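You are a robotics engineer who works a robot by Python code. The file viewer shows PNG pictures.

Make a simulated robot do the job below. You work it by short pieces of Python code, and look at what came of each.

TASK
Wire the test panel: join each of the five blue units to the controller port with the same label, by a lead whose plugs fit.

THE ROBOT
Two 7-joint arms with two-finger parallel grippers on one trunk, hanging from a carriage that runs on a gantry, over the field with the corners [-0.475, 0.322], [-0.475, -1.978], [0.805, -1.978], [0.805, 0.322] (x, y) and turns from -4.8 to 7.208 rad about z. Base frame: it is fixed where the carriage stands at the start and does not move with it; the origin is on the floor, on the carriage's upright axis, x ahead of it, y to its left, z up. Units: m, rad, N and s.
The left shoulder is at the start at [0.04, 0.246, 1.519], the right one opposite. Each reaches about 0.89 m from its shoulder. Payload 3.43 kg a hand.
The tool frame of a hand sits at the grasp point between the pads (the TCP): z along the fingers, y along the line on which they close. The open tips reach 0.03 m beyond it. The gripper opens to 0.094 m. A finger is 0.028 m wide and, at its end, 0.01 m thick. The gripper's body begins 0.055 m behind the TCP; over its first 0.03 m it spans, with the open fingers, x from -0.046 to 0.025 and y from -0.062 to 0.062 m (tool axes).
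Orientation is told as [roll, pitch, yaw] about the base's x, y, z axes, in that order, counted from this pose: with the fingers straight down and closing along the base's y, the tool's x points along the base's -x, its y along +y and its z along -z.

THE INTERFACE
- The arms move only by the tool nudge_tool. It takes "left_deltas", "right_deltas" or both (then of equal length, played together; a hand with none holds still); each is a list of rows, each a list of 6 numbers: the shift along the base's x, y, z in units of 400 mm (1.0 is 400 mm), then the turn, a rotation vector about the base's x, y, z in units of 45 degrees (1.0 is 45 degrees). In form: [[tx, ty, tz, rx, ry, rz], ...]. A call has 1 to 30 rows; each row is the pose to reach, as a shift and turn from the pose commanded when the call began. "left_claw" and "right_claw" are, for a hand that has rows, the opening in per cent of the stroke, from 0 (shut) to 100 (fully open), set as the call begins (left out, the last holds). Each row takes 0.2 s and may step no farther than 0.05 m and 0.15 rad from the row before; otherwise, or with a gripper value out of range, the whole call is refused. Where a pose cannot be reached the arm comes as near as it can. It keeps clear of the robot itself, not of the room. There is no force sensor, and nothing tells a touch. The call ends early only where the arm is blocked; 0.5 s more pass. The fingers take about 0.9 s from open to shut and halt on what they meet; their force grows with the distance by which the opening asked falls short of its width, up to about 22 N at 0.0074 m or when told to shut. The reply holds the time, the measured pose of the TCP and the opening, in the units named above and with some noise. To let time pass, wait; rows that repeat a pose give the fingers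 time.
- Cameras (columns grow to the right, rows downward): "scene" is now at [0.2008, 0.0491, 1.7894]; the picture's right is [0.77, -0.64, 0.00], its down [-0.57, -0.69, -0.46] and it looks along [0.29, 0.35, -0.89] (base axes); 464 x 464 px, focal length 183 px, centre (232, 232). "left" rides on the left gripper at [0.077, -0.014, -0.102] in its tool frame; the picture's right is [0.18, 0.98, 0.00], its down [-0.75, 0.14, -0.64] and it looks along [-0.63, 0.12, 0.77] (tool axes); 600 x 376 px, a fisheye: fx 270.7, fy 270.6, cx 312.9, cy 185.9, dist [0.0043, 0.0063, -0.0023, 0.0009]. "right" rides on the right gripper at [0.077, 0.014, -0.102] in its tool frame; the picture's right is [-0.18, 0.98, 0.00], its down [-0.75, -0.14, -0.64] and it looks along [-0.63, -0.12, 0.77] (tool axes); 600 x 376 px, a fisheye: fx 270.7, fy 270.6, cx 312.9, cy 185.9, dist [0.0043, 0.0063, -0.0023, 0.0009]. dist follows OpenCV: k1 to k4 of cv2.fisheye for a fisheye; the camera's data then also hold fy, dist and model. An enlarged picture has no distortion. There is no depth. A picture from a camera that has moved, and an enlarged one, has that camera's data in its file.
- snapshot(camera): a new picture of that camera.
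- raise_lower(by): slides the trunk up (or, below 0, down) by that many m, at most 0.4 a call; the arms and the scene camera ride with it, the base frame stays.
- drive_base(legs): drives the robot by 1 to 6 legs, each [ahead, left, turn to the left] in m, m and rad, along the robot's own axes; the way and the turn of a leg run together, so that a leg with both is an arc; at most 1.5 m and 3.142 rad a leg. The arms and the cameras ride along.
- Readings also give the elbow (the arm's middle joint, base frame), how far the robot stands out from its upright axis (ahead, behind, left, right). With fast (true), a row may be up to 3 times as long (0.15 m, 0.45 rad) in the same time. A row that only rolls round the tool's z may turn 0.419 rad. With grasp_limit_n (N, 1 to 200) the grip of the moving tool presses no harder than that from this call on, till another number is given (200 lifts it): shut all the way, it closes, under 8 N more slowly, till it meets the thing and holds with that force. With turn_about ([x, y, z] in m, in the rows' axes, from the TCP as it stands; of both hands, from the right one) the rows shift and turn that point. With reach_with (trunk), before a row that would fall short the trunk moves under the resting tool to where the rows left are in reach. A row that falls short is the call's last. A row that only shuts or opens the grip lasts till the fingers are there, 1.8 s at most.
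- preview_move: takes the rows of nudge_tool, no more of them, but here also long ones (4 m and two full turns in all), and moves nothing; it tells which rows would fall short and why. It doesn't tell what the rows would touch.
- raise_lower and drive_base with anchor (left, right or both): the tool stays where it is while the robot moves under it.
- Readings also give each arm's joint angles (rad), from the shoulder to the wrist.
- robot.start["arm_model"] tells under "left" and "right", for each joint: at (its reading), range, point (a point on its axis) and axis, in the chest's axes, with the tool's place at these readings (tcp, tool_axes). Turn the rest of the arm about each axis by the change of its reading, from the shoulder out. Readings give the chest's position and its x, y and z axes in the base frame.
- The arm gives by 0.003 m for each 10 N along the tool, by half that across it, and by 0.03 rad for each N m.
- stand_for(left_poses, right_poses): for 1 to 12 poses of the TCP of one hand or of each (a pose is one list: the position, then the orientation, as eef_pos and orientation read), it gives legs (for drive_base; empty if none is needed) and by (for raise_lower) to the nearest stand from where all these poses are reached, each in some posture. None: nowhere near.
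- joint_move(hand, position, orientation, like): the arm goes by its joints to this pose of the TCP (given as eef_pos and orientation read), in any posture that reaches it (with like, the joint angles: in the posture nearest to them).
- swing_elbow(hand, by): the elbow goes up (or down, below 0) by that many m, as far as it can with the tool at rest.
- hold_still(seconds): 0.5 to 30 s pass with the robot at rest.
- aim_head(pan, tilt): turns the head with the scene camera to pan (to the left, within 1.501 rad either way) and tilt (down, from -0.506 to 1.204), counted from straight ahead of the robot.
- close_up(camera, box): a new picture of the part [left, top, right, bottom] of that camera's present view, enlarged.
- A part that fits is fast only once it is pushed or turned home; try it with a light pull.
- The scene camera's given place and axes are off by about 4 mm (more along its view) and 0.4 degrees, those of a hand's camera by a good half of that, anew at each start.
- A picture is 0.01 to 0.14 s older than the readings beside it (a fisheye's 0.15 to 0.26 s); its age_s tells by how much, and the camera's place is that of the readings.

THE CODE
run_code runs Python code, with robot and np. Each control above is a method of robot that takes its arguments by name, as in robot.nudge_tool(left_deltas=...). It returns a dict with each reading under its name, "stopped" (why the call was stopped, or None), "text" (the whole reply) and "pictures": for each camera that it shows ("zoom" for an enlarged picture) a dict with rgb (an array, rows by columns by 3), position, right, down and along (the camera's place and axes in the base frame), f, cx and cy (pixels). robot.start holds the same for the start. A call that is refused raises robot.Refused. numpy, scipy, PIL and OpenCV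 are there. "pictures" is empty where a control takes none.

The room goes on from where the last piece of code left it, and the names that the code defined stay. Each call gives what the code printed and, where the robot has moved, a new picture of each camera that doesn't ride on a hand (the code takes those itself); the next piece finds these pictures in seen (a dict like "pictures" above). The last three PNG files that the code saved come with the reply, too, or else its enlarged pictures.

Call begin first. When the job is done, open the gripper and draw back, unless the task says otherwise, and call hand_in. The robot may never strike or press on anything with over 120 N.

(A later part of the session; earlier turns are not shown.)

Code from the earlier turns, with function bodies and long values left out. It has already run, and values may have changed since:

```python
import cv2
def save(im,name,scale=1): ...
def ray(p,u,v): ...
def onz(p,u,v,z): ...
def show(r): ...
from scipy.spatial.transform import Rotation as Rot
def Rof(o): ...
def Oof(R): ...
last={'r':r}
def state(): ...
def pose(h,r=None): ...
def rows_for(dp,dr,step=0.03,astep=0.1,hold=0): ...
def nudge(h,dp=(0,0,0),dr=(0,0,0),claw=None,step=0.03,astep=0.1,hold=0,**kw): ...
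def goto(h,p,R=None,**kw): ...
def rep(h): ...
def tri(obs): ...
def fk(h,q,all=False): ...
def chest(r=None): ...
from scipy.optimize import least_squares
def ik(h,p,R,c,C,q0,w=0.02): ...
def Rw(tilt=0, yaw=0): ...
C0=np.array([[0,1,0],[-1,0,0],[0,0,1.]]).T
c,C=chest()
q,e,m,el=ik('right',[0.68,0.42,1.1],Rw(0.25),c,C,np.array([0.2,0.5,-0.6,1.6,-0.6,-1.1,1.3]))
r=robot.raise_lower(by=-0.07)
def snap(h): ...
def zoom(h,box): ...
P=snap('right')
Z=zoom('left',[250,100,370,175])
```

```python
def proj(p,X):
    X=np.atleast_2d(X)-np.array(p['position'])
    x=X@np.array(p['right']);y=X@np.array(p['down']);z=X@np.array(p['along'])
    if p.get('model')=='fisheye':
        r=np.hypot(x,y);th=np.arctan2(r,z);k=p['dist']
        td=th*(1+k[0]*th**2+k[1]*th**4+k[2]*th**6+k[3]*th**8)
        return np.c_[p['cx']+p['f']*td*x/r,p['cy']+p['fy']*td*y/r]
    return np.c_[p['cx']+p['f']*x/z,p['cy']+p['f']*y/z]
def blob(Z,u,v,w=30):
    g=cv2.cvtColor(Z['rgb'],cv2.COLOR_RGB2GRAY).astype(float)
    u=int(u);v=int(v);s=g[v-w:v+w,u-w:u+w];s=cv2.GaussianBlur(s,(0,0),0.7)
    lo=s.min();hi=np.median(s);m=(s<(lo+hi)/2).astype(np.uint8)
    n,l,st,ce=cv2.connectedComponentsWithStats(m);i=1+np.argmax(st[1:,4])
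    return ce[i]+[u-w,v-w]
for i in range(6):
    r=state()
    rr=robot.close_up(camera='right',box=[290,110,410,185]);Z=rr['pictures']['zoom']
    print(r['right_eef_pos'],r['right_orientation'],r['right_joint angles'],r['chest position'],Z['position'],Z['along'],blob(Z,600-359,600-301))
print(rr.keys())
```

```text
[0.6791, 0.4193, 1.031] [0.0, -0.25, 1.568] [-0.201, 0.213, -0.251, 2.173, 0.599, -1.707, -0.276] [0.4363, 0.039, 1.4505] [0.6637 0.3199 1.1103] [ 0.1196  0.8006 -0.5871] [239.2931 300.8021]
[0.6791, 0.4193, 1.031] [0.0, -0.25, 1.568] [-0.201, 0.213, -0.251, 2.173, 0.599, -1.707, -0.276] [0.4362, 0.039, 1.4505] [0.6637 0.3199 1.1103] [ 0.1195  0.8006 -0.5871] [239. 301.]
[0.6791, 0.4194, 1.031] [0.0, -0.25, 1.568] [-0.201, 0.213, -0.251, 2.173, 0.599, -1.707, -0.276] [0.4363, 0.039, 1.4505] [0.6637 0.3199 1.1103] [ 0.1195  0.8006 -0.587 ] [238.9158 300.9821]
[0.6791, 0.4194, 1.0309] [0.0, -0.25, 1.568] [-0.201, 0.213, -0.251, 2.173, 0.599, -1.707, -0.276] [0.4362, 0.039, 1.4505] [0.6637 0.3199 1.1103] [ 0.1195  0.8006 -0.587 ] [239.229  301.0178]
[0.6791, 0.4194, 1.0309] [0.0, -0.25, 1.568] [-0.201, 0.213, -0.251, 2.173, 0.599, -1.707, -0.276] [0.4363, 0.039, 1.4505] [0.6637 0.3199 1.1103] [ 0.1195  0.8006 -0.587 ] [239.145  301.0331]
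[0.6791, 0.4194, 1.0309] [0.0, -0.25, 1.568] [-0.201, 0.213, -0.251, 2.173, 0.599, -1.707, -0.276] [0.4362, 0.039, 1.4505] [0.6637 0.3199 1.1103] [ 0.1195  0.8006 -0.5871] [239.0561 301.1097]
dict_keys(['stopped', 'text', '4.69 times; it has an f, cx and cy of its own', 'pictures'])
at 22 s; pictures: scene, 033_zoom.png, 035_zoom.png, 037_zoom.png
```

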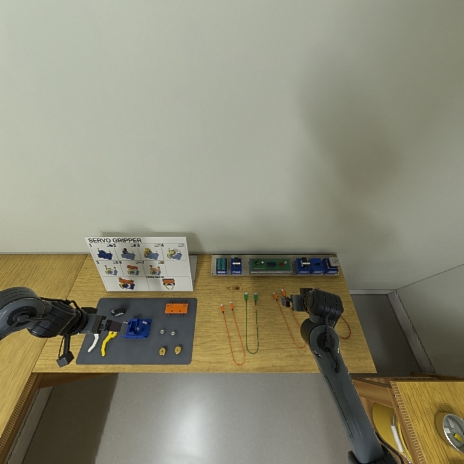

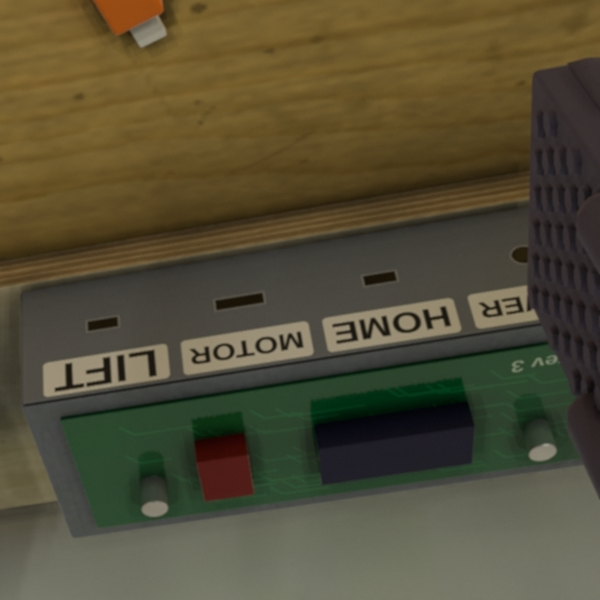

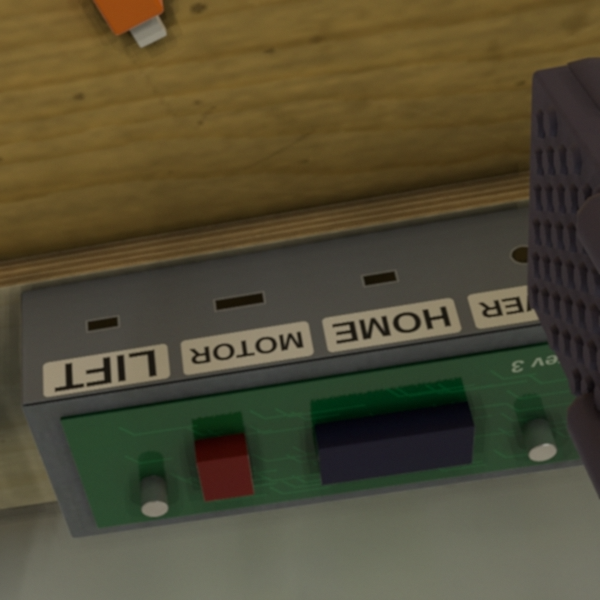

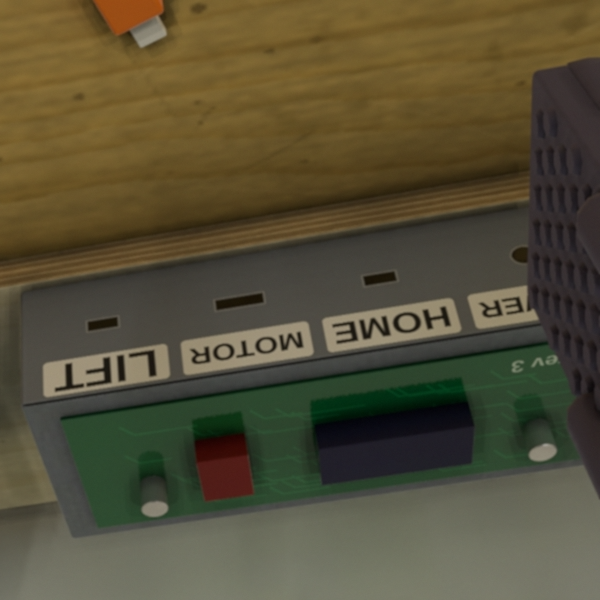

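```python
def zoomat(h,X,size=100,P=None):
    P=P or snap(h); u,v=proj(P,X)[0]; s=size/2
    u=np.clip(u,s,600-s); v=np.clip(v,s,376-s)
    Z=zoom(h,[u-s,v-s,u+s,v+s]); Z['cam']=h; return Z
def rect(Z,o,ex,ey,w,h,res):
    # picture of the plane through o; right=ex, down=ey; w,h in m; res m/px
    nx=int(round(w/res));ny=int(round(h/res))
    gx,gy=np.meshgrid((np.arange(nx)-(nx-1)/2)*res,(np.arange(ny)-(ny-1)/2)*res)
    X=np.array(o)+gx.reshape(-1,1)*np.array(ex)+gy.reshape(-1,1)*np.array(ey)
    uv=(proj(Z,X)-0.5).astype(np.float32).reshape(ny,nx,2)
    return cv2.remap(Z['rgb'],uv[...,0],uv[...,1],cv2.INTER_CUBIC)
EX=np.array([1.,0,0]);EY=np.array([0,1.,0]);EZ=np.array([0,0,1.])
ports={'uPOWER':0.386,'uLIFT':0.458,'cGRIP':0.558,'cPOWER':0.597,'cHOME':0.636,'cMOTOR':0.675,'cLIFT':0.714,'uGRIP':0.79,'uHOME':0.86,'uMOTOR':0.934}
r=goto('right',[0.64,0.47,0.93],Rw(0.6));rep('right');state()
P=snap('right');Z=zoomat('right',[0.636,0.588,0.845],200,P)
save(P['rgb'][::-1,::-1],'a.png',1.5);save(Z['rgb'][::-1,::-1],'b.png',1.5)
save(rect(Z,[0.636,0.588,0.845],EX,-EZ,0.22,0.08,0.0002),'c.png')
```

```text
right [0.6408, 0.472, 0.9302] [0.002, -0.599, 1.572] 0.0939 J [-0.311, -0.155, -0.054, 1.873, 0.234, -0.949, -0.283] elb [0.6278, 0.0048, 1.1229] t 23.4
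at 24 s; pictures: scene, a.png, b.png, c.png
```

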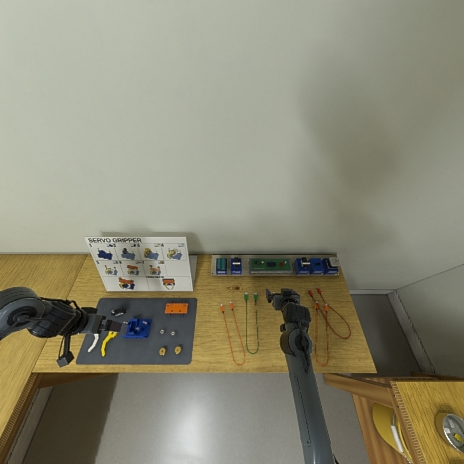

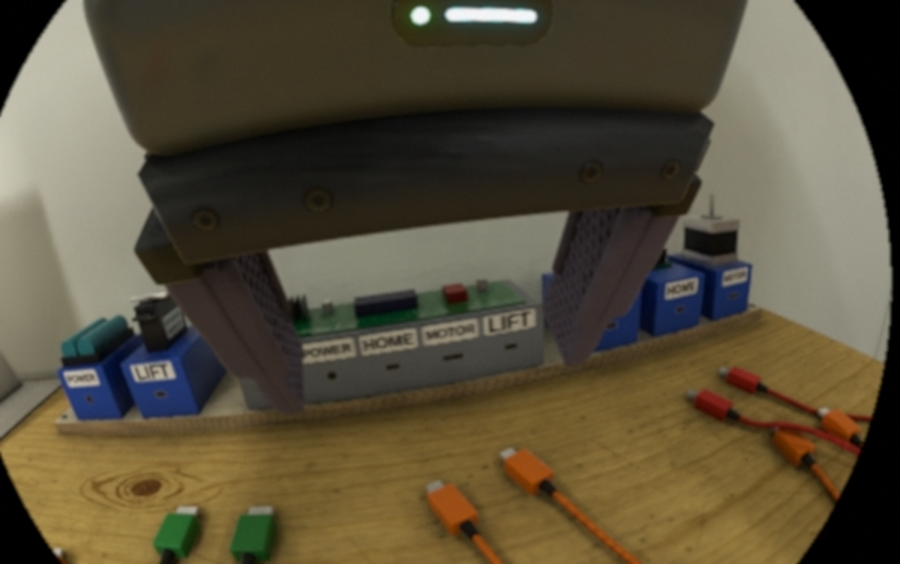

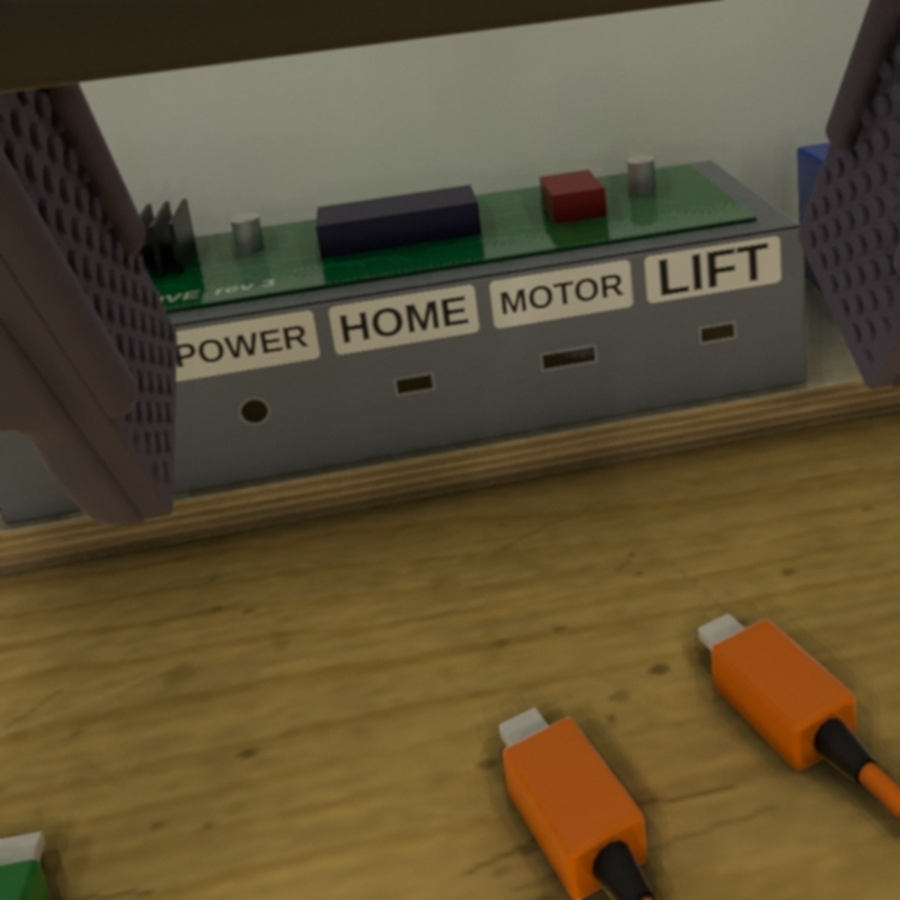

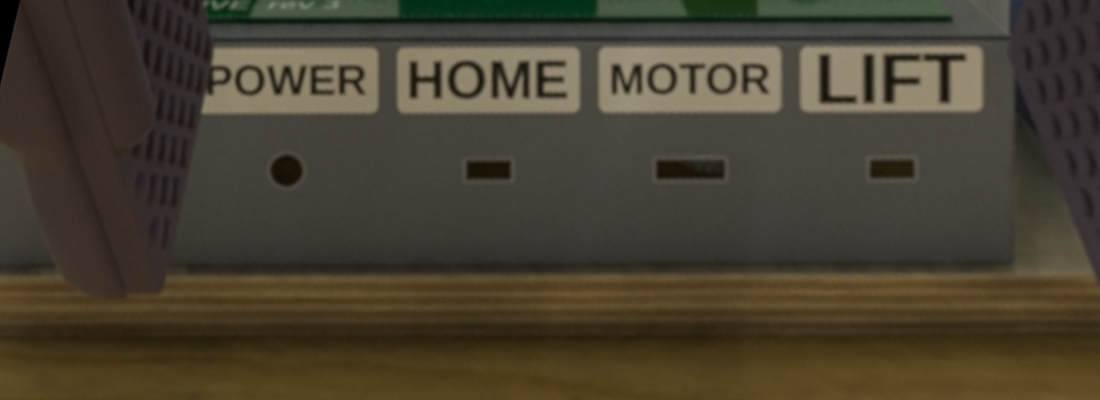

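```python
PT={k:np.array([x,0.588,0.851]) for k,x in {'uPOWER':0.383,'uLIFT':0.453,'cGRIP':0.543,'cPOWER':0.583,'cHOME':0.6235,'cMOTOR':0.664,'cLIFT':0.704,'uGRIP':0.79,'uHOME':0.86,'uMOTOR':0.93}.items()}
def psize(k): return (0.0064,0.0064) if 'POWER' in k else ((0.0135,0.0042) if 'MOTOR' in k else (0.009,0.004))
def findport(Z,k,X=None,W=0.034,H=0.02):
    X=PT[k] if X is None else X
    res=0.0001; im=rect(Z,X,EX,-EZ,W,H,res)
    g=cv2.GaussianBlur(im.astype(np.float32).max(2),(0,0),1.2)
    bg=np.median(g); best=None
    m=(g<bg*0.8).astype(np.uint8)
    m=cv2.morphologyEx(m,cv2.MORPH_OPEN,np.ones((7,7),np.uint8))
    n,l,st,ce=cv2.connectedComponentsWithStats(m);w,h=psize(k)
    for i in range(1,n):
        x,y,ww,hh,a=st[i]
        if x==0 or y==0 or x+ww==g.shape[1] or y+hh==g.shape[0]: continue
        if abs(ww*res-w)<0.0016 and abs(hh*res-h)<0.0013 and a>0.68*ww*hh: best=i
    if best is None: return None,im
    cx,cy=ce[best]; Y=X+EX*(cx-(g.shape[1]-1)/2)*res-EZ*(cy-(g.shape[0]-1)/2)*res
    cv2.drawMarker(im,(int(round(cx)),int(round(cy))),(255,0,0),cv2.MARKER_CROSS,14,1)
    return dict(k=k,uv=proj(Z,Y)[0],Y=Y,size=st[best,2:4]*res,Z={a:b for a,b in Z.items() if a!='rgb'}),im
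OBS=[]
def sheet(ims,n=4):
    h=max(i.shape[0] for i in ims);w=max(i.shape[1] for i in ims)
    S=np.zeros((h*int(np.ceil(len(ims)/n)),w*n,3),np.uint8)
    for j,i in enumerate(ims): S[(j//n)*h:(j//n)*h+i.shape[0],(j%n)*w:(j%n)*w+i.shape[1]]=i
    return S
def collect(h,keys,maxd=0.33):
    state();P=snap(h);ims=[]
    for k in keys:
        u,v=proj(P,PT[k])[0]
        if np.linalg.norm(PT[k]-P['position'])>maxd or not(110<u<510 and 30<v<235): continue
        Z=zoomat(h,PT[k],100,P);o,im=findport(Z,k)
        cv2.putText(im,k,(3,15),0,0.5,(255,255,0));ims.append(im)
        if o: o['pose']=pose(h);o['t']=last['r']['time_s'];OBS.append(o);print(k,o['Y'],o['size'])
    return ims
ims=collect('right',PT)
for p,t,y in [([0.56,0.50,0.92],0.35,0.0),([0.60,0.50,0.91],0.3,0.45),([0.66,0.50,0.91],0.3,-0.45)]:
    goto('right',p,Rw(t,y));rep('right');ims+=collect('right',PT)
save(sheet(ims,5),'a.png',0.7)
```

```text
uLIFT [0.452  0.588  0.8505] [0.0091 0.0039]
cPOWER [0.5834 0.588  0.851 ] [0.0064 0.0063]
cHOME [0.6238 0.588  0.851 ] [0.0088 0.0036]
cMOTOR [0.6642 0.588  0.8511] [0.0136 0.0038]
cLIFT [0.7045 0.588  0.8513] [0.0088 0.0036]
uGRIP [0.7852 0.588  0.8514] [0.0088 0.0037]
right [0.5615, 0.4985, 0.9186] [-0.008, -0.354, 1.573] 0.0939 J [-0.037, -0.093, -0.384, 1.63, 0.707, -1.213, -0.353] elb [0.6409, 0.0946, 1.1111] t 25.5
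uPOWER [0.3793 0.588  0.8511] [0.0066 0.0065]
cGRIP [0.5436 0.588  0.8518] [0.0088 0.0037]
cPOWER [0.5838 0.588  0.852 ] [0.0063 0.0063]
cHOME [0.6241 0.588  0.8521] [0.0088 0.0037]
right [0.5987, 0.5006, 0.9116] [0.007, -0.299, 2.018] 0.0939 J [-0.063, -0.178, -0.04, 1.658, 0.201, -1.326, -0.646] elb [0.6218, 0.0895, 1.1153] t 27.5
cGRIP [0.5466 0.588  0.8523] [0.0087 0.0037]
cPOWER [0.5869 0.588  0.8524] [0.0063 0.0063]
cHOME [0.627  0.588  0.8525] [0.0088 0.0037]
cLIFT [0.7073 0.588  0.8528] [0.0088 0.0037]
right [0.659, 0.5003, 0.9091] [-0.004, -0.297, 1.122] 0.0939 J [0.01, -0.03, -0.267, 1.588, 0.874, -1.281, -0.168] elb [0.6651, 0.1109, 1.1134] t 30.4
cGRIP [0.5405 0.588  0.853 ] [0.0089 0.0036]
cPOWER [0.5806 0.588  0.8531] [0.0064 0.0063]
cMOTOR [0.6605 0.588  0.8534] [0.0136 0.0039]
cLIFT [0.7004 0.588  0.8535] [0.0087 0.0037]
uGRIP [0.7802 0.588  0.8537] [0.0086 0.0037]
at 31 s; pictures: scene, a.png
```

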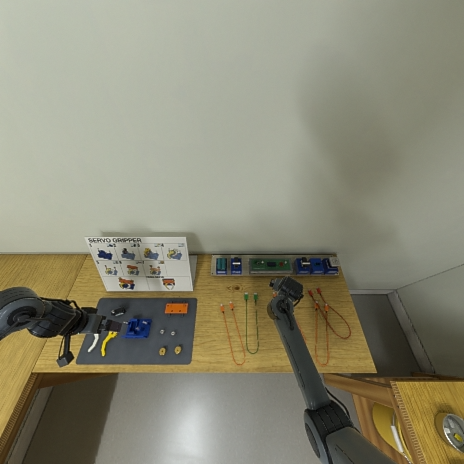

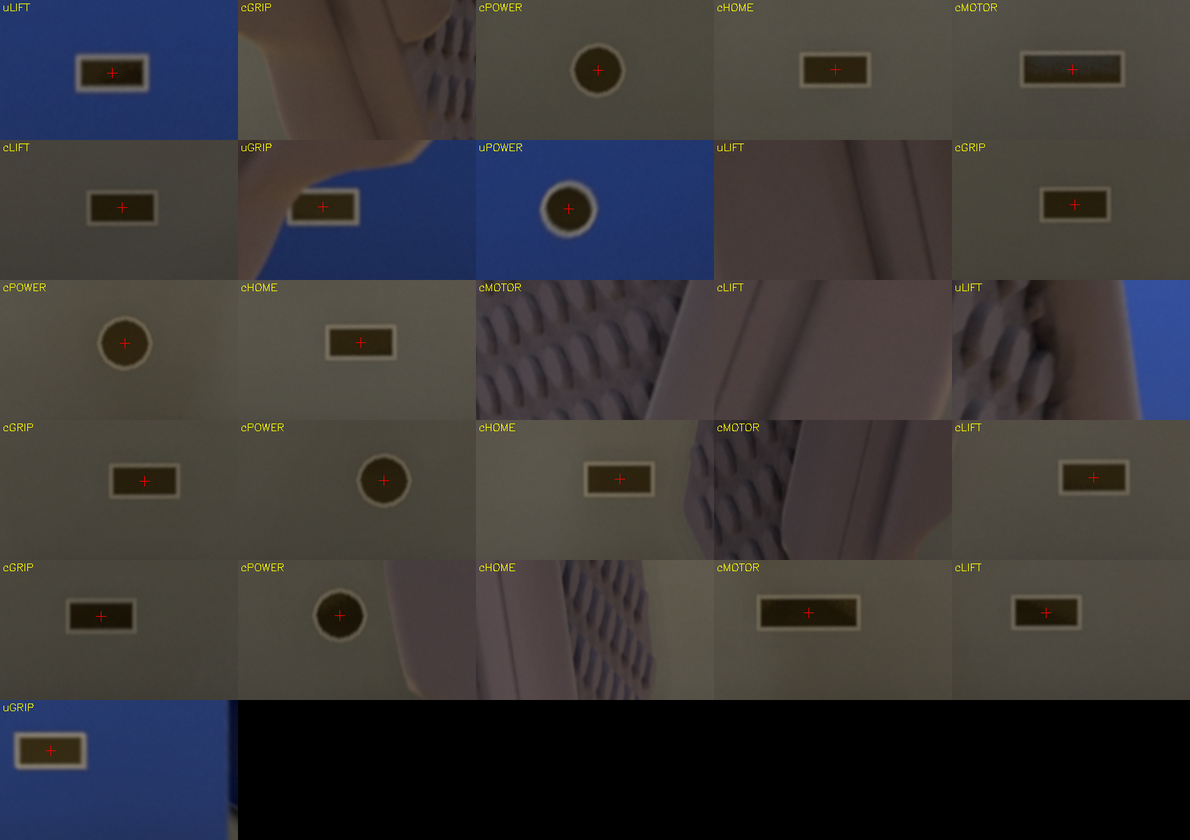

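```python
import io,contextlib
PT['uGRIP'][0]=0.785;PT['uPOWER'][0]=0.379;PT['uHOME'][0]=0.856;PT['uMOTOR'][0]=0.928
ims=[]
Ry=lambda a:Rot.from_euler('y',a).as_matrix()
for p,R in [([0.66,0.51,0.91],Rw(0,0)),([0.74,0.50,0.92],Ry(0.35)@Rw(0.3,0)),([0.82,0.51,0.90],Rw(0.3,0)),([0.88,0.50,0.91],Ry(-0.35)@Rw(0.3,0)),([0.90,0.50,0.90],Rw(0.25,0.4)),([0.88,0.48,0.90],Rw(0.5,-0.35)),([0.82,0.47,1.0],Rw(0.1,0)),([0.62,0.47,1.0],Rw(0.1,0)),([0.50,0.50,0.91],Rw(0.3,0.35)),([0.44,0.50,0.90],Rw(0.25,0.0)),([0.46,0.47,0.96],Rw(0.2,0.2))]:
    r=goto('right',p,R);rep('right')
    if 'short' in r['text']: print(r['text'])
    with contextlib.redirect_stdout(io.StringIO()): ims+=collect('right',PT,0.3)
print(len(OBS))
def corr(Z,x):
    M=np.c_[Z['right'],Z['down'],Z['along']];U,_,Vt=np.linalg.svd(M);M=U@Vt
    Y=dict(Z);Y['position']=Z['position']+M@x[:3];M2=M@Rot.from_rotvec(x[3:6]).as_matrix()
    Y['right'],Y['down'],Y['along']=M2.T;return Y
keys=list(PT)
def resid(x,obs):
    out=[]
    for o in obs:
        Z=corr(o['Z'],x[:6]);X=x[6+3*keys.index(o['k']):][:3]
        out+=list((proj(Z,X)[0]-o['uv'])/Z['f']*np.linalg.norm(X-Z['position'])*1000)
    return np.array(out)
x0=np.r_[np.zeros(6),np.concatenate([PT[k] for k in keys])]
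s=least_squares(resid,x0,args=(OBS,),loss='soft_l1',f_scale=0.3,x_scale=0.001)
print(s.x[:6],np.sqrt(np.mean(s.fun**2)))
for i,k in enumerate(keys):print(k,s.x[6+3*i:][:3],sum(o['k']==k for o in OBS))
rs=s.fun.reshape(-1,2)
for t in sorted(set(o['t'] for o in OBS)):
    m=[o['t']==t for o in OBS];print(t,sum(m),rs[m].mean(0).round(2),rs[m].std(0).round(2))
save(sheet(ims,8),'a.png',0.4)
```

```text
right [0.6614, 0.5091, 0.9104] [0.003, 0.007, 1.57] 0.0939 J [0.15, -0.007, -0.169, 1.452, 0.593, -1.613, -0.428] elb [0.6755, 0.159, 1.1195] t 32.5
STOPPED stopped in row 5 (right hand): the arm was blocked (arm near the robot's body); the commanded pose is now the measured one
right [0.7094, 0.5028, 0.9176] [0.202, -0.156, 1.526] 0.0939 J [0.148, -0.178, 0.182, 1.597, 0.944, -1.595, -1.084] elb [0.6279, 0.1612, 1.0973] t 35.8
right [0.8193, 0.5127, 0.9003] [-0.002, -0.3, 1.569] 0.0939 J [0.157, -0.208, 0.49, 1.593, 0.525, -1.337, -1.031] elb [0.6285, 0.159, 1.0971] t 37.6
right [0.8802, 0.4987, 0.9103] [-0.359, -0.279, 1.68] 0.0939 J [0.035, 0.0, 0.234, 1.607, 0.695, -1.173, -1.0] elb [0.6922, 0.1216, 1.0873] t 39.3
right [0.898, 0.5006, 0.9009] [-0.006, -0.256, 1.966] 0.0939 J [0.26, -0.089, 0.735, 1.477, 0.169, -1.491, -1.288] elb [0.6768, 0.1856, 1.1027] t 41.4
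right [0.882, 0.481, 0.8992] [0.001, -0.491, 1.22] 0.0939 J [-0.038, -0.131, 0.586, 1.709, -0.093, -1.126, -0.176] elb [0.6558, 0.0928, 1.086] t 44.9
right [0.8193, 0.4686, 0.9994] [-0.001, -0.104, 1.568] 0.0939 J [0.588, 1.059, -0.777, 1.759, -1.431, -0.483, 2.033] elb [0.9699, 0.1989, 1.2815] t 49.7
right [0.6188, 0.4685, 0.9994] [-0.004, -0.099, 1.576] 0.0939 J [1.203, 0.696, -1.604, 1.84, -1.333, -0.431, 2.662] elb [0.8766, 0.3387, 1.3227] t 52.1
right [0.5003, 0.4983, 0.9107] [0.001, -0.299, 1.916] 0.0939 J [1.093, 0.415, -1.756, 1.562, -0.909, -0.621, 2.187] elb [0.7918, 0.364, 1.2742] t 54.2
right [0.4415, 0.5012, 0.9001] [-0.003, -0.25, 1.573] 0.0939 J [1.007, 0.171, -1.628, 1.311, -1.107, -0.71, 2.555] elb [0.7121, 0.3627, 1.2426] t 55.9
right [0.4582, 0.4716, 0.9608] [0.001, -0.199, 1.769] 0.0939 J [1.087, 0.288, -1.592, 1.59, -1.293, -0.635, 2.576] elb [0.7497, 0.3765, 1.2694] t 57.5
43
[ 0.0012  0.0044  0.0046 -0.0014 -0.007   0.0028] 0.660683912477887
uPOWER [0.3812 0.5954 0.8532] 2
uLIFT [0.4549 0.5934 0.8548] 4
cGRIP [0.5449 0.5956 0.8526] 4
cPOWER [0.5852 0.5935 0.8544] 4
cHOME [0.6254 0.5939 0.8539] 5
cMOTOR [0.6649 0.593  0.8545] 6
cLIFT [0.7061 0.5936 0.854 ] 5
uGRIP [0.7858 0.5911 0.8553] 6
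uHOME [0.8545 0.5922 0.8551] 4
uMOTOR [0.924  0.5904 0.8559] 3
24.4 6 [ 0.22 -0.18] [0.31 0.12]
26.0 4 [0.18 0.11] [0.13 0.18]
28.0 4 [ 0.31 -0.11] [0.22 0.14]
30.9 5 [-0.99 -0.08] [0.59 0.13]
33.0 3 [-0.49  0.08] [0.48 0.13]
36.3 4 [1.35 1.28] [0.72 0.42]
38.1 3 [-0.69 -0.01] [0.55 0.12]
39.8 2 [-0.24 -0.52] [0.11 0.12]
41.9 3 [0.01 0.64] [0.02 0.18]
45.4 3 [ 0.56 -0.33] [0.58 0.16]
54.7 3 [-0.24  0.17] [0.15 0.04]
56.4 2 [-0.01 -1.26] [0.03 0.17]
58.0 1 [-0.08  0.21] [0. 0.]
at 58 s; pictures: scene, a.png
```

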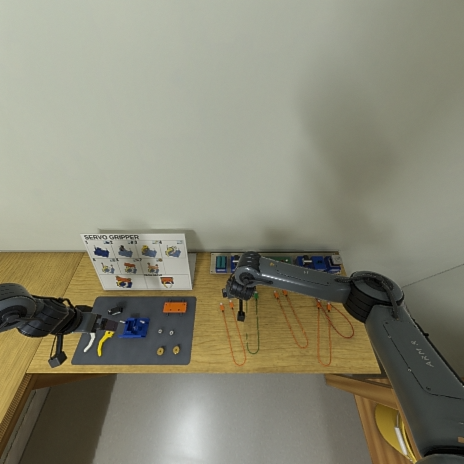

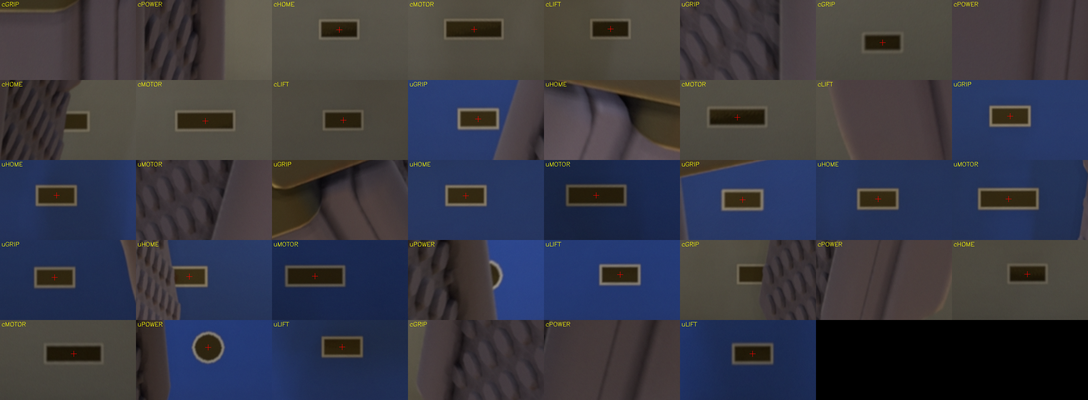

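```python
def resid2(x,obs):
    pr=np.r_[x[:3]/0.002,x[3:6]/0.004]*0.7
    return np.r_[resid(x,obs)/1.5,pr]
good=[o for o in OBS if o['t']!=36.3]
s=least_squares(resid2,x0,args=(good,),loss='soft_l1',f_scale=1,x_scale=0.001)
CAL={'right':s.x[:6].copy(),'left':np.zeros(6)};print(CAL)
for i,k in enumerate(keys):PT[k]=s.x[6+3*i:][:3].copy();print(k,PT[k])
r=goto('right',[0.62,0.44,1.0],Rw(0.3,0.1));rep('right')
c,C=chest();print(c)
q,e,m,el=ik('right',[0.67,0.45,0.96],Rw(0.1,0.2),c,C,np.array([0.5,0.5,-1.0,1.6,-0.7,-1.0,1.4]),w=0.05);print(q,e,m,el)
r=goto('right',[0.67,0.46,0.96],Rw(0.1,0.2));rep('right')
r=robot.swing_elbow(hand='right',by=-0.08);last['r']=r;rep('right')
```

```text
{'right': array([-0.0003,  0.0033,  0.005 , -0.002 , -0.0022,  0.0032]), 'left': array([0., 0., 0., 0., 0., 0.])}
uPOWER [0.3819 0.5941 0.8531]
uLIFT [0.4553 0.5927 0.8542]
cGRIP [0.5452 0.5933 0.8533]
cPOWER [0.5855 0.5932 0.8534]
cHOME [0.6257 0.594  0.8526]
cMOTOR [0.665  0.5928 0.8534]
cLIFT [0.7057 0.5926 0.8537]
uGRIP [0.7855 0.592  0.8539]
uHOME [0.8552 0.5917 0.854 ]
uMOTOR [0.9245 0.5904 0.8547]
right [0.6194, 0.4405, 0.9984] [-0.002, -0.301, 1.676] 0.0939 J [1.091, 0.815, -1.581, 2.061, -1.218, -0.721, 2.571] elb [0.9085, 0.3036, 1.3068] t 59.6
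[0.4355 0.0401 1.425 ]
[ 1.2029  0.8463 -1.7516  1.8644 -1.1141 -0.4296  2.3086] 0.0009644368620443542 0.3520223664045603 [0.9157 0.3079 1.3306]
right [0.6702, 0.4582, 0.96] [0.004, -0.096, 1.763] 0.0939 J [1.082, 0.841, -1.573, 1.819, -1.201, -0.459, 2.262] elb [0.9191, 0.2983, 1.3114] t 60.7
right [0.6699, 0.4579, 0.9604] [0.006, -0.096, 1.763] 0.0939 J [0.686, 0.771, -1.011, 1.77, -1.461, -0.654, 2.136] elb [0.8999, 0.2578, 1.2336] t 61.9
at 62 s; pictures: scene
```

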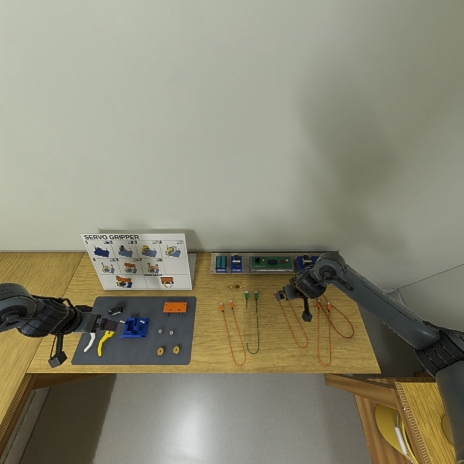

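```python
r=robot.drive_base(legs=[[-0.05,0.02,0.0]],anchor='right'); last['r']=r; rep('right')
r=robot.raise_lower(by=0.025); last['r']=r; rep('right'); print(chest()[0])
def cz(Z): return corr(Z,CAL[Z['cam']])
def topview(Z,o,w=0.12,h=0.09,res=0.00015): return rect(cz(Z),o,EX,-EY,w,h,res)
goto('right',[0.67,0.49,0.92],Rw(0.0,0.2));state();rep('right')
V1=zoomat('right',[0.67,0.47,0.82],150)
goto('right',[0.67,0.47,0.88],Rw(0.35,0.2));state();rep('right')
V2=zoomat('right',[0.67,0.47,0.82],170)
save(V1['rgb'],'a.png',1.5);save(V2['rgb'],'b.png',1.5)
save(np.vstack([topview(V1,[0.67,0.47,0.823]),topview(V2,[0.67,0.47,0.823])]),'c.png')
```

```text
right [0.6696, 0.4574, 0.9599] [0.004, -0.096, 1.763] 0.0939 J [0.754, 0.735, -0.998, 1.583, -1.428, -0.611, 1.983] elb [0.8724, 0.225, 1.2398] t 63.5
right [0.6705, 0.4588, 0.9853] [0.003, -0.096, 1.763] 0.0939 J [0.757, 0.735, -1.002, 1.587, -1.428, -0.609, 1.986] elb [0.8704, 0.2276, 1.2662] t 64.5
[ 0.4161 -0.0104  1.4489]
right [0.6715, 0.4894, 0.9216] [-0.002, 0.0, 1.77] 0.0939 J [0.867, 0.588, -1.203, 1.199, -1.281, -0.503, 1.796] elb [0.8308, 0.2649, 1.2681] t 66.1
right [0.6694, 0.472, 0.8771] [0.0, -0.348, 1.771] 0.0939 J [0.641, 0.782, -1.258, 1.494, -0.663, -0.621, 1.592] elb [0.8823, 0.1933, 1.2455] t 68.1
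at 68 s; pictures: scene, a.png, b.png, c.png
```

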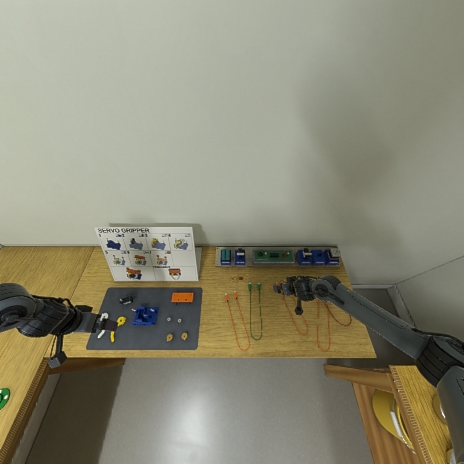

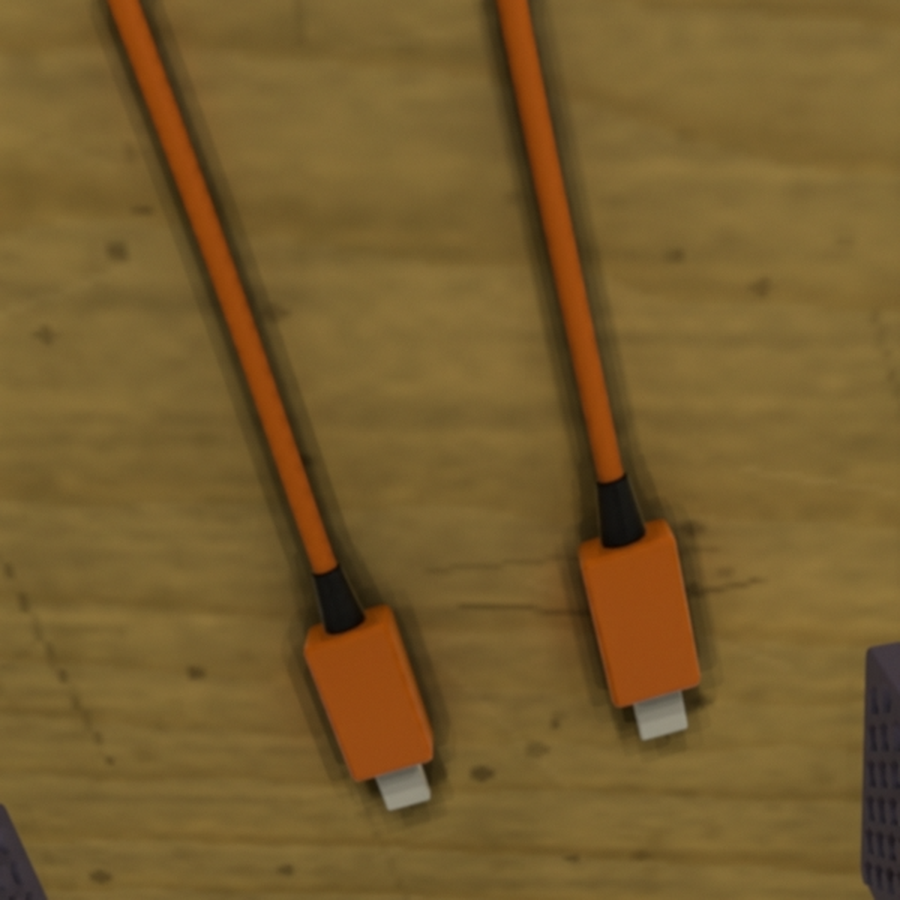

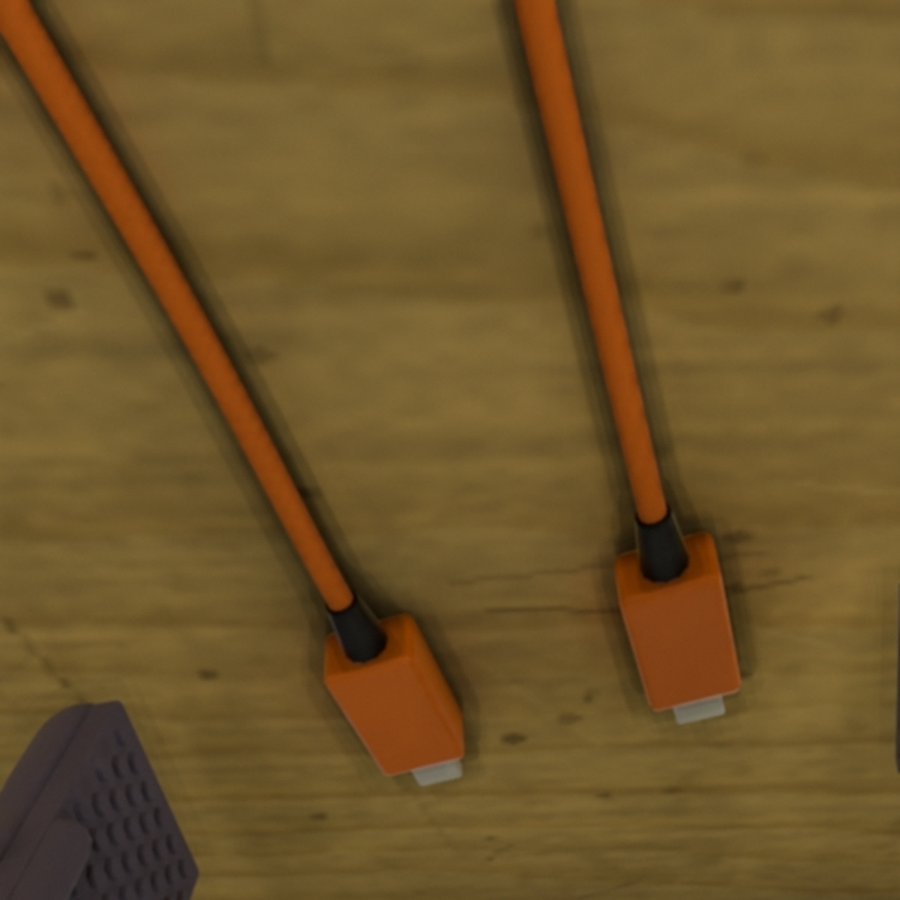

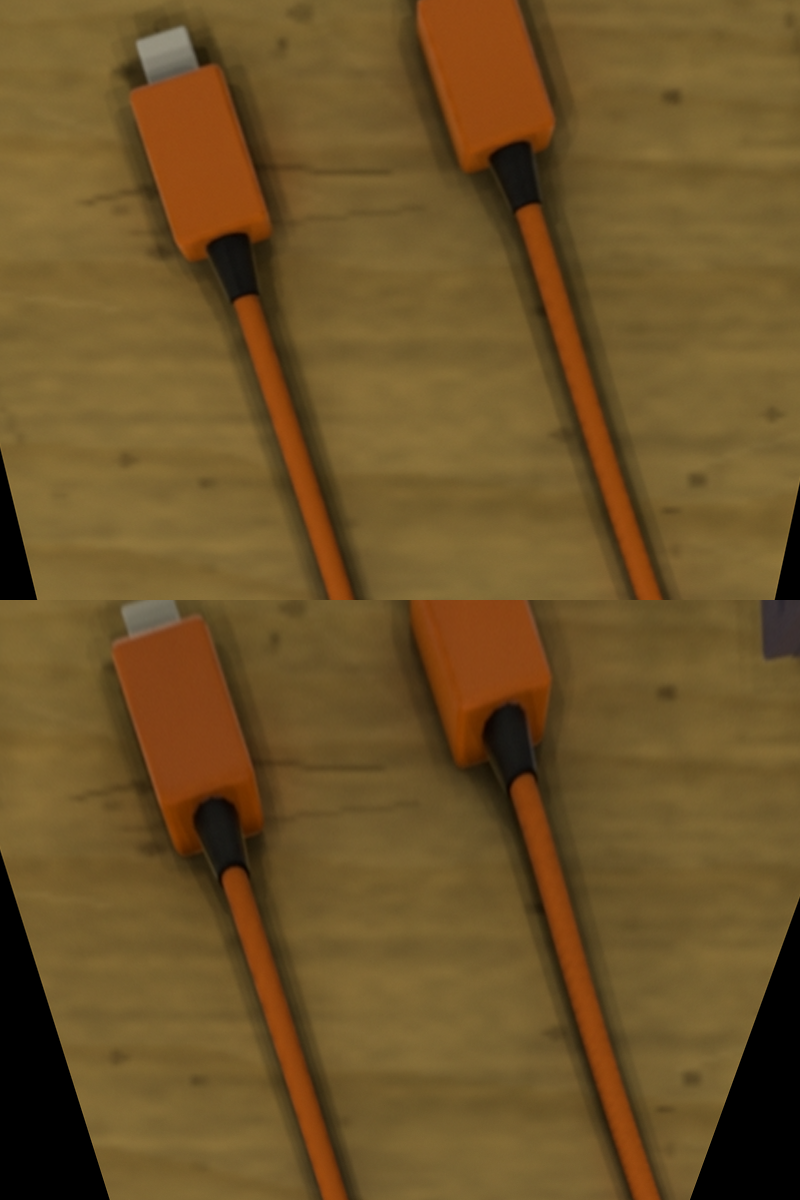

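```python
c1,c2=cz(V1),cz(V2)
F={}
for n,a,b in [('spot1',(482,773),(514,739)),('spot2',(196,672),(208,674)),('spot3',(760,287),(831,315)),('spot4',(674,255),(733,286)),
 ('L_tipR',(641,740),(677,724)),('L_tipL',(688,730),(725,714)),('L_fR',(615,707),(652,712)),('L_fL',(701,686),(740,691)),('L_rR',(581,561),(617,598)),('L_rL',(675,538),(719,572)),
 ('R_tipR',(387,810),(420,785)),('R_tipL',(431,799),(462,776)),('R_fR',(355,781),(388,776)),('R_fL',(432,760),(463,757)),('R_rR',(305,653),(325,680)),('R_rL',(389,630),(409,656))]:
    x,e=tri([(c1,a[0]/1.5,a[1]/1.5),(c2,b[0]/1.5,b[1]/1.5)]);F[n]=x;print(n,x,e)
for s_ in 'LR':
    print([round(np.linalg.norm(F[s_+a]-F[s_+b]),4) for a,b in [('_tipR','_tipL'),('_fR','_fL'),('_rR','_rL'),('_fR','_rR'),('_fL','_rL')]],(F[s_+'_tipR']+F[s_+'_tipL']-F[s_+'_fR']-F[s_+'_fL'])/2)
# left camera pose: look at a target
CAMT={'left':np.array([0.077,-0.014,-0.102]),'right':np.array([0.077,0.014,-0.102])}
print(last['r']['left_eef_pos'],last['r']['left_joint angles'])
c,C=chest()
for tilt in (0.5,0.7):
  for yaw in (-1.0,-1.3,-1.57):
    for p in ([0.55,0.46,0.90],[0.58,0.52,0.90],[0.3,0.46,0.9]):
        best=None
        for q0 in ([0.5,0.5,1.0,1.6,0.7,-1.0,-1.4],[0.5,0.5,0.5,1.6,-0.7,-0.3,0.5],[0.8,0.8,1.2,1.2,0,0,0]):
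            q,e,m,el=ik('left',p,Rw(tilt,yaw),c,C,np.array(q0))
            if best is None or (round(e,2),-m)<(round(best[1],2),-best[2]): best=(q,e,m,el)
        print(tilt,yaw,p,best[0].round(2),round(best[1],3),round(best[2],2),best[3].round(2))
```

```text
spot1 [0.6637 0.5166 0.8246] [0.0005, 0.0005]
spot2 [0.7102 0.4999 0.8239] [0.0004, 0.0004]
spot3 [0.629  0.4455 0.8246] [0.0006, 0.0006]
spot4 [0.6408 0.4421 0.8244] [0.0006, 0.0006]
L_tipR [0.6386 0.5074 0.8305] [0.0005, 0.0005]
L_tipL [0.6313 0.5056 0.8303] [0.0005, 0.0005]
L_fR [0.6439 0.5002 0.8342] [0.0005, 0.0005]
L_fL [0.631  0.4969 0.8336] [0.0005, 0.0005]
L_rR [0.6509 0.4786 0.8331] [0.0004, 0.0004]
L_rL [0.6376 0.4755 0.8322] [0.0004, 0.0004]
R_tipR [0.6796 0.5207 0.8302] [0.0006, 0.0006]
R_tipL [0.6724 0.5185 0.8304] [0.0004, 0.0004]
R_fR [0.6844 0.5136 0.8337] [0.0006, 0.0006]
R_fL [0.6722 0.5099 0.8335] [0.0004, 0.0004]
R_rR [0.6916 0.4931 0.8323] [0.0004, 0.0004]
R_rL [0.6791 0.4897 0.8315] [0.0002, 0.0002]
[np.float64(0.0075), np.float64(0.0133), np.float64(0.0137), np.float64(0.0227), np.float64(0.0224)] [-0.0025  0.0079 -0.0035]
[np.float64(0.0075), np.float64(0.0127), np.float64(0.013), np.float64(0.0218), np.float64(0.0214)] [-0.0023  0.0078 -0.0033]
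[-0.0279, 0.2883, 1.0678] [-0.3, 1.489, -0.051, 2.122, -1.309, -0.248, 2.079]
0.5 -1.0 [0.55, 0.46, 0.9] [ 0.68  0.04 -1.26  1.1  -0.62 -0.64  0.89] 0.0 0.44 [0.19 0.25 1.19]
0.5 -1.0 [0.58, 0.52, 0.9] [ 0.79 -0.19 -1.19  0.65 -0.6  -0.49  0.74] 0.0 0.21 [0.26 0.27 1.23]
0.5 -1.0 [0.3, 0.46, 0.9] [ 0.58  0.64 -1.14  1.51 -0.71 -0.43  0.85] 0.0 0.75 [-0.01  0.2   1.22]
0.5 -1.3 [0.55, 0.46, 0.9] [ 0.77  0.02 -1.32  0.99 -0.75 -0.42  0.73] 0.0 0.42 [0.19 0.27 1.21]
0.5 -1.3 [0.58, 0.52, 0.9] [ 0.72 -0.3  -0.64  0.46 -0.62 -0.65 -0.06] 0.001 0.1 [0.29 0.26 1.23]
0.5 -1.3 [0.3, 0.46, 0.9] [ 0.74  0.63 -1.31  1.41 -0.78 -0.21  0.69] 0.0 0.68 [-0.01  0.23  1.24]
0.5 -1.57 [0.55, 0.46, 0.9] [ 0.88 -0.04 -1.44  0.84 -0.84 -0.19  0.58] 0.0 0.36 [0.22 0.29 1.24]
0.5 -1.57 [0.58, 0.52, 0.9] [ 0.78 -0.4  -0.19  0.24 -0.47 -0.82 -0.77] 0.032 0.0 [0.31 0.27 1.25]
0.5 -1.57 [0.3, 0.46, 0.9] [ 0.88  0.59 -1.46  1.3  -0.85 -0.03  0.51] 0.0 0.62 [0.01 0.26 1.26]
0.7 -1.0 [0.55, 0.46, 0.9] [ 0.59  0.13 -1.26  1.2  -0.38 -0.51  0.74] 0.0 0.53 [0.16 0.23 1.17]
0.7 -1.0 [0.58, 0.52, 0.9] [ 0.75 -0.06 -1.32  0.83 -0.41 -0.34  0.78] 0.0 0.34 [0.22 0.26 1.21]
0.7 -1.0 [0.3, 0.46, 0.9] [ 0.4   0.66 -0.97  1.52 -0.56 -0.29  0.65] 0.0 0.91 [-0.02  0.16  1.2 ]
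0.7 -1.3 [0.55, 0.46, 0.9] [ 0.69  0.11 -1.29  1.07 -0.59 -0.28  0.62] 0.0 0.51 [0.16 0.25 1.19]
0.7 -1.3 [0.58, 0.52, 0.9] [ 0.88 -0.13 -1.45  0.61 -0.57 -0.01  0.69] 0.0 0.27 [0.25 0.29 1.24]
0.7 -1.3 [0.3, 0.46, 0.9] [ 0.61  0.67 -1.18  1.39 -0.68 -0.04  0.54] 0.0 0.78 [-0.02  0.2   1.22]
0.7 -1.57 [0.55, 0.46, 0.9] [ 0.83  0.04 -1.41  0.89 -0.72 -0.02  0.51] 0.0 0.44 [0.19 0.28 1.22]
0.7 -1.57 [0.58, 0.52, 0.9] [ 1.03 -0.29 -2.18  0.37 -0.29  0.56  1.12] 0.002 0.11 [0.29 0.29 1.27]
0.7 -1.57 [0.3, 0.46, 0.9] [ 0.8   0.62 -1.39  1.24 -0.78  0.17  0.4 ] 0.0 0.69 [-0.    0.25  1.25]
at 68 s; pictures: none, as the robot has not moved
```

```python
c,C=chest()
goto('left',[0.1,0.28,1.1]);rep('left')
q,e,m,el=ik('left',[0.30,0.36,1.06],Rw(0.85,-1.3),c,C,np.array([0.6,0.6,-1.2,1.4,-0.6,0,0.5]));print(q,e,m,el)
r=robot.joint_move(hand='left',position=[0.30,0.36,1.06],orientation=list(Oof(Rw(0.85,-1.3))),like=list(q)); last['r']=r; rep('left')
goto('left',[0.52,0.45,0.96],Rw(0.85,-1.3));rep('left')
goto('left',[0.52,0.45,0.905],Rw(0.85,-1.3));rep('left');state()
P=snap('left');save(P['rgb'][::-1,::-1],'a.png',1.5)
Z=zoomat('left',[0.66,0.495,0.84],100);save(Z['rgb'][::-1,::-1],'b.png',1.5)
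```

```text
left [0.0998, 0.2802, 1.101] [0.001, 0.0, 1.57] 0.0942 J [1.143, 1.293, -1.429, 2.388, -1.468, -0.276, 2.642] elb [-0.1466, 0.144, 1.3994] t 69.7
[ 0.4453  1.0526 -0.9837  2.1144 -0.6646 -0.1329  0.8179] 5.534257375801708e-05 0.3988527748215276 [-0.1111  0.1287  1.2847]
left [0.3002, 0.3607, 1.0602] [0.005, -0.852, 0.265] 0.0942 J [0.442, 1.052, -0.981, 2.114, -0.663, -0.134, 0.813] elb [-0.1119, 0.1315, 1.2877] t 72.4
left [0.52, 0.4481, 0.9611] [-0.005, -0.849, 0.275] 0.0942 J [0.602, 0.3, -1.148, 1.393, -0.616, -0.284, 0.614] elb [0.0974, 0.2291, 1.1811] t 74.8
left [0.5194, 0.4529, 0.9034] [0.002, -0.852, 0.267] 0.0942 J [0.576, 0.234, -1.185, 1.19, -0.531, -0.175, 0.492] elb [0.1203, 0.2227, 1.177] t 75.6
at 76 s; pictures: scene, a.png, b.png
```

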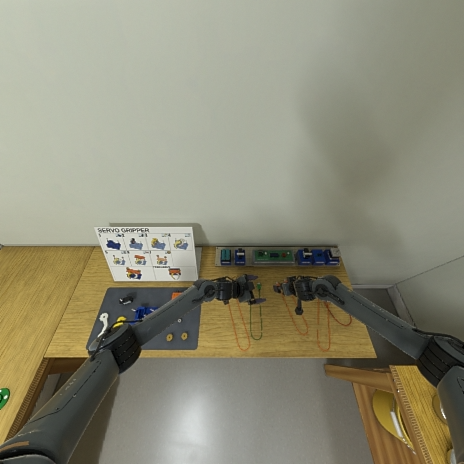

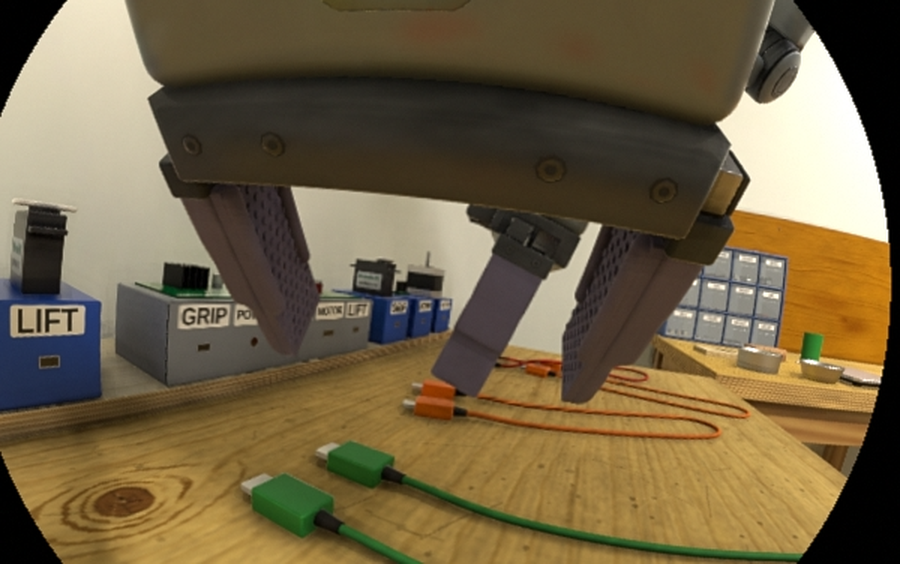

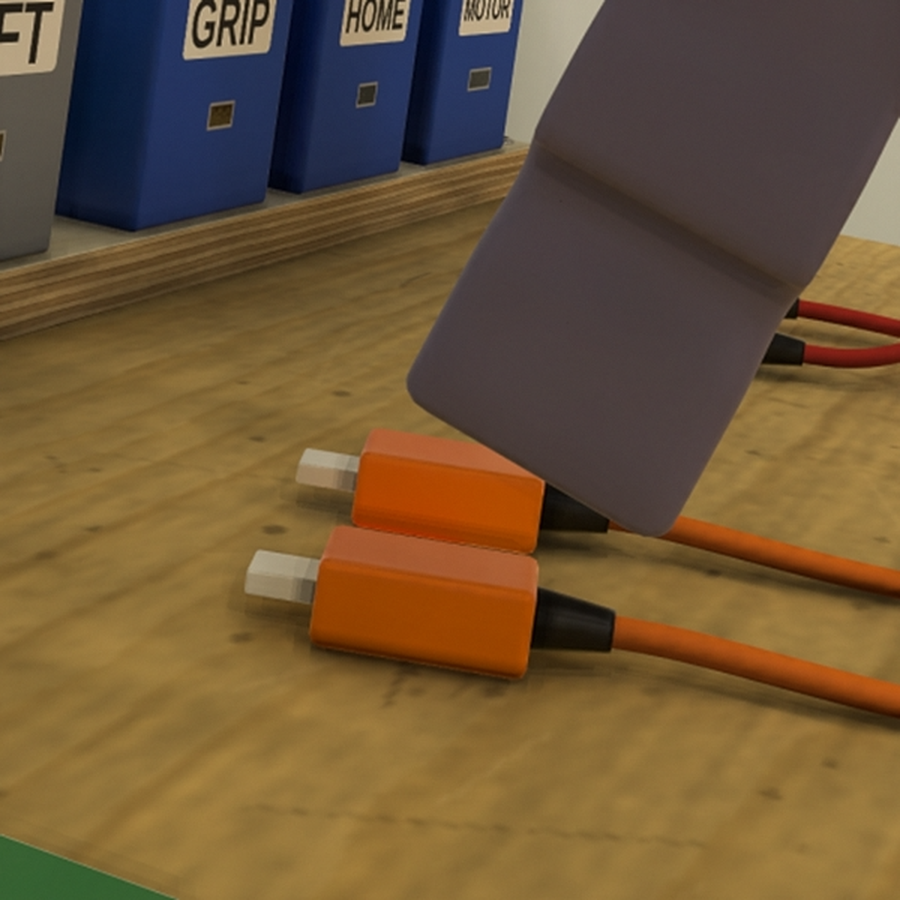

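```python
from scipy.spatial import ConvexHull
def cmask(rgb,col):
    f=cv2.GaussianBlur(rgb.astype(np.float32),(0,0),0.8)+1;R,G,B=f[...,0],f[...,1],f[...,2]
    if col=='orange': m=(G/R<0.66)&(G/R>0.3)&(R>70)&(B/R<0.55)
    if col=='red': m=(G/R<0.5)&(R>45)
    if col=='green': m=(G/R>1.25)&(G>35)
    return m.astype(np.uint8)
def boxpts(W,L,H,r=0.001):
    pts=[];dirs=[np.array(d,float)/np.linalg.norm(d) for d in [(1,0,0),(0,1,0),(0,0,1),(1,1,0),(1,0,1),(0,1,1),(1,1,1)]]
    for sx in(-1,1):
        for sy in(-1,1):
            for sz in(-1,1):
                s=np.array([sx,sy,sz]);c=s*(np.array([W,L,H])/2-r)+[0,-L/2,0]
                pts+=[c+r*s*d for d in dirs]
    return np.array(pts)
def hulldist(uv,pts):
    h=ConvexHull(uv);return (pts@h.equations[:,:2].T+h.equations[:,2]).max(1)
def contour(Z,col,X,k=9):
    m=cv2.morphologyEx(cmask(Z['rgb'],col),cv2.MORPH_OPEN,np.ones((3,3),np.uint8))
    n,l,st,ce=cv2.connectedComponentsWithStats(m);uv=proj(Z,X)[0]
    dt=cv2.distanceTransform(m,cv2.DIST_L2,3);px=np.linalg.norm(X-Z['position'])/Z['f']
    c=[i for i in range(1,n) if dt[l==i].max()*px>0.0035]
    i=min(c,key=lambda i:np.linalg.norm(ce[i]-uv))
    cs,_=cv2.findContours((l==i).astype(np.uint8),cv2.RETR_EXTERNAL,cv2.CHAIN_APPROX_NONE)
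    return max(cs,key=len)[:,0,:].astype(float)+0.5
def Rz(a): return Rot.from_euler('z',a).as_matrix()
def Rx(a): return Rot.from_euler('x',a).as_matrix()
ZT=0.8238
cs=[(cz(V),contour(cz(V),'orange',X)) for X in (np.array([0.641,0.487,0.829]),np.array([0.682,0.501,0.829])) for V in (V1,V2)]
def f(x):
    W,L,H=x[:3];out=[]
    for j,(Z,c) in enumerate(cs):
        p=x[3+3*(j//2):][:3];off=x[9:11] if j%2 else np.zeros(2)
        pts=boxpts(W,L,H)@Rz(p[2]).T+[p[0]+off[0],p[1]+off[1],ZT+H/2]
        out+=list(hulldist(proj(Z,pts),c[::3])+0.5)
    return np.array(out)
s=least_squares(f,[0.014,0.024,0.01,0.6375,0.4985,0.3,0.678,0.512,0.3,0,0],loss='cauchy',f_scale=1,x_scale=[.001]*5+[.05]+[.001]*2+[.05,.001,.001]);print(s.x,np.median(abs(s.fun)))
def drawbox(im,Z,p,R,dims,color=(0,255,255)):
    uv=proj(Z,boxpts(*dims)@R.T+p);h=ConvexHull(uv)
    cv2.polylines(im,[((uv[h.vertices]-0.5)*16).astype(np.int32)],True,color,1,cv2.LINE_AA,4)
ims=[]
for j,V in enumerate((V1,V2)):
    im=V['rgb'].copy()
    for k in (0,1):
        p=s.x[3+3*k:][:3];drawbox(im,cz(V),np.array([p[0]+j*s.x[9],p[1]+j*s.x[10],ZT+s.x[2]/2]),Rz(p[2]),s.x[:3])
    ims.append(im[300:,150:550])
save(np.hstack(ims),'a.png',1.5)
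```

```text
[ 0.0144  0.0236  0.0091  0.6376  0.4995  0.3085  0.6788  0.5127  0.315  -0.0011  0.0004] 0.48256110897784765
at 76 s; pictures: a.png
```

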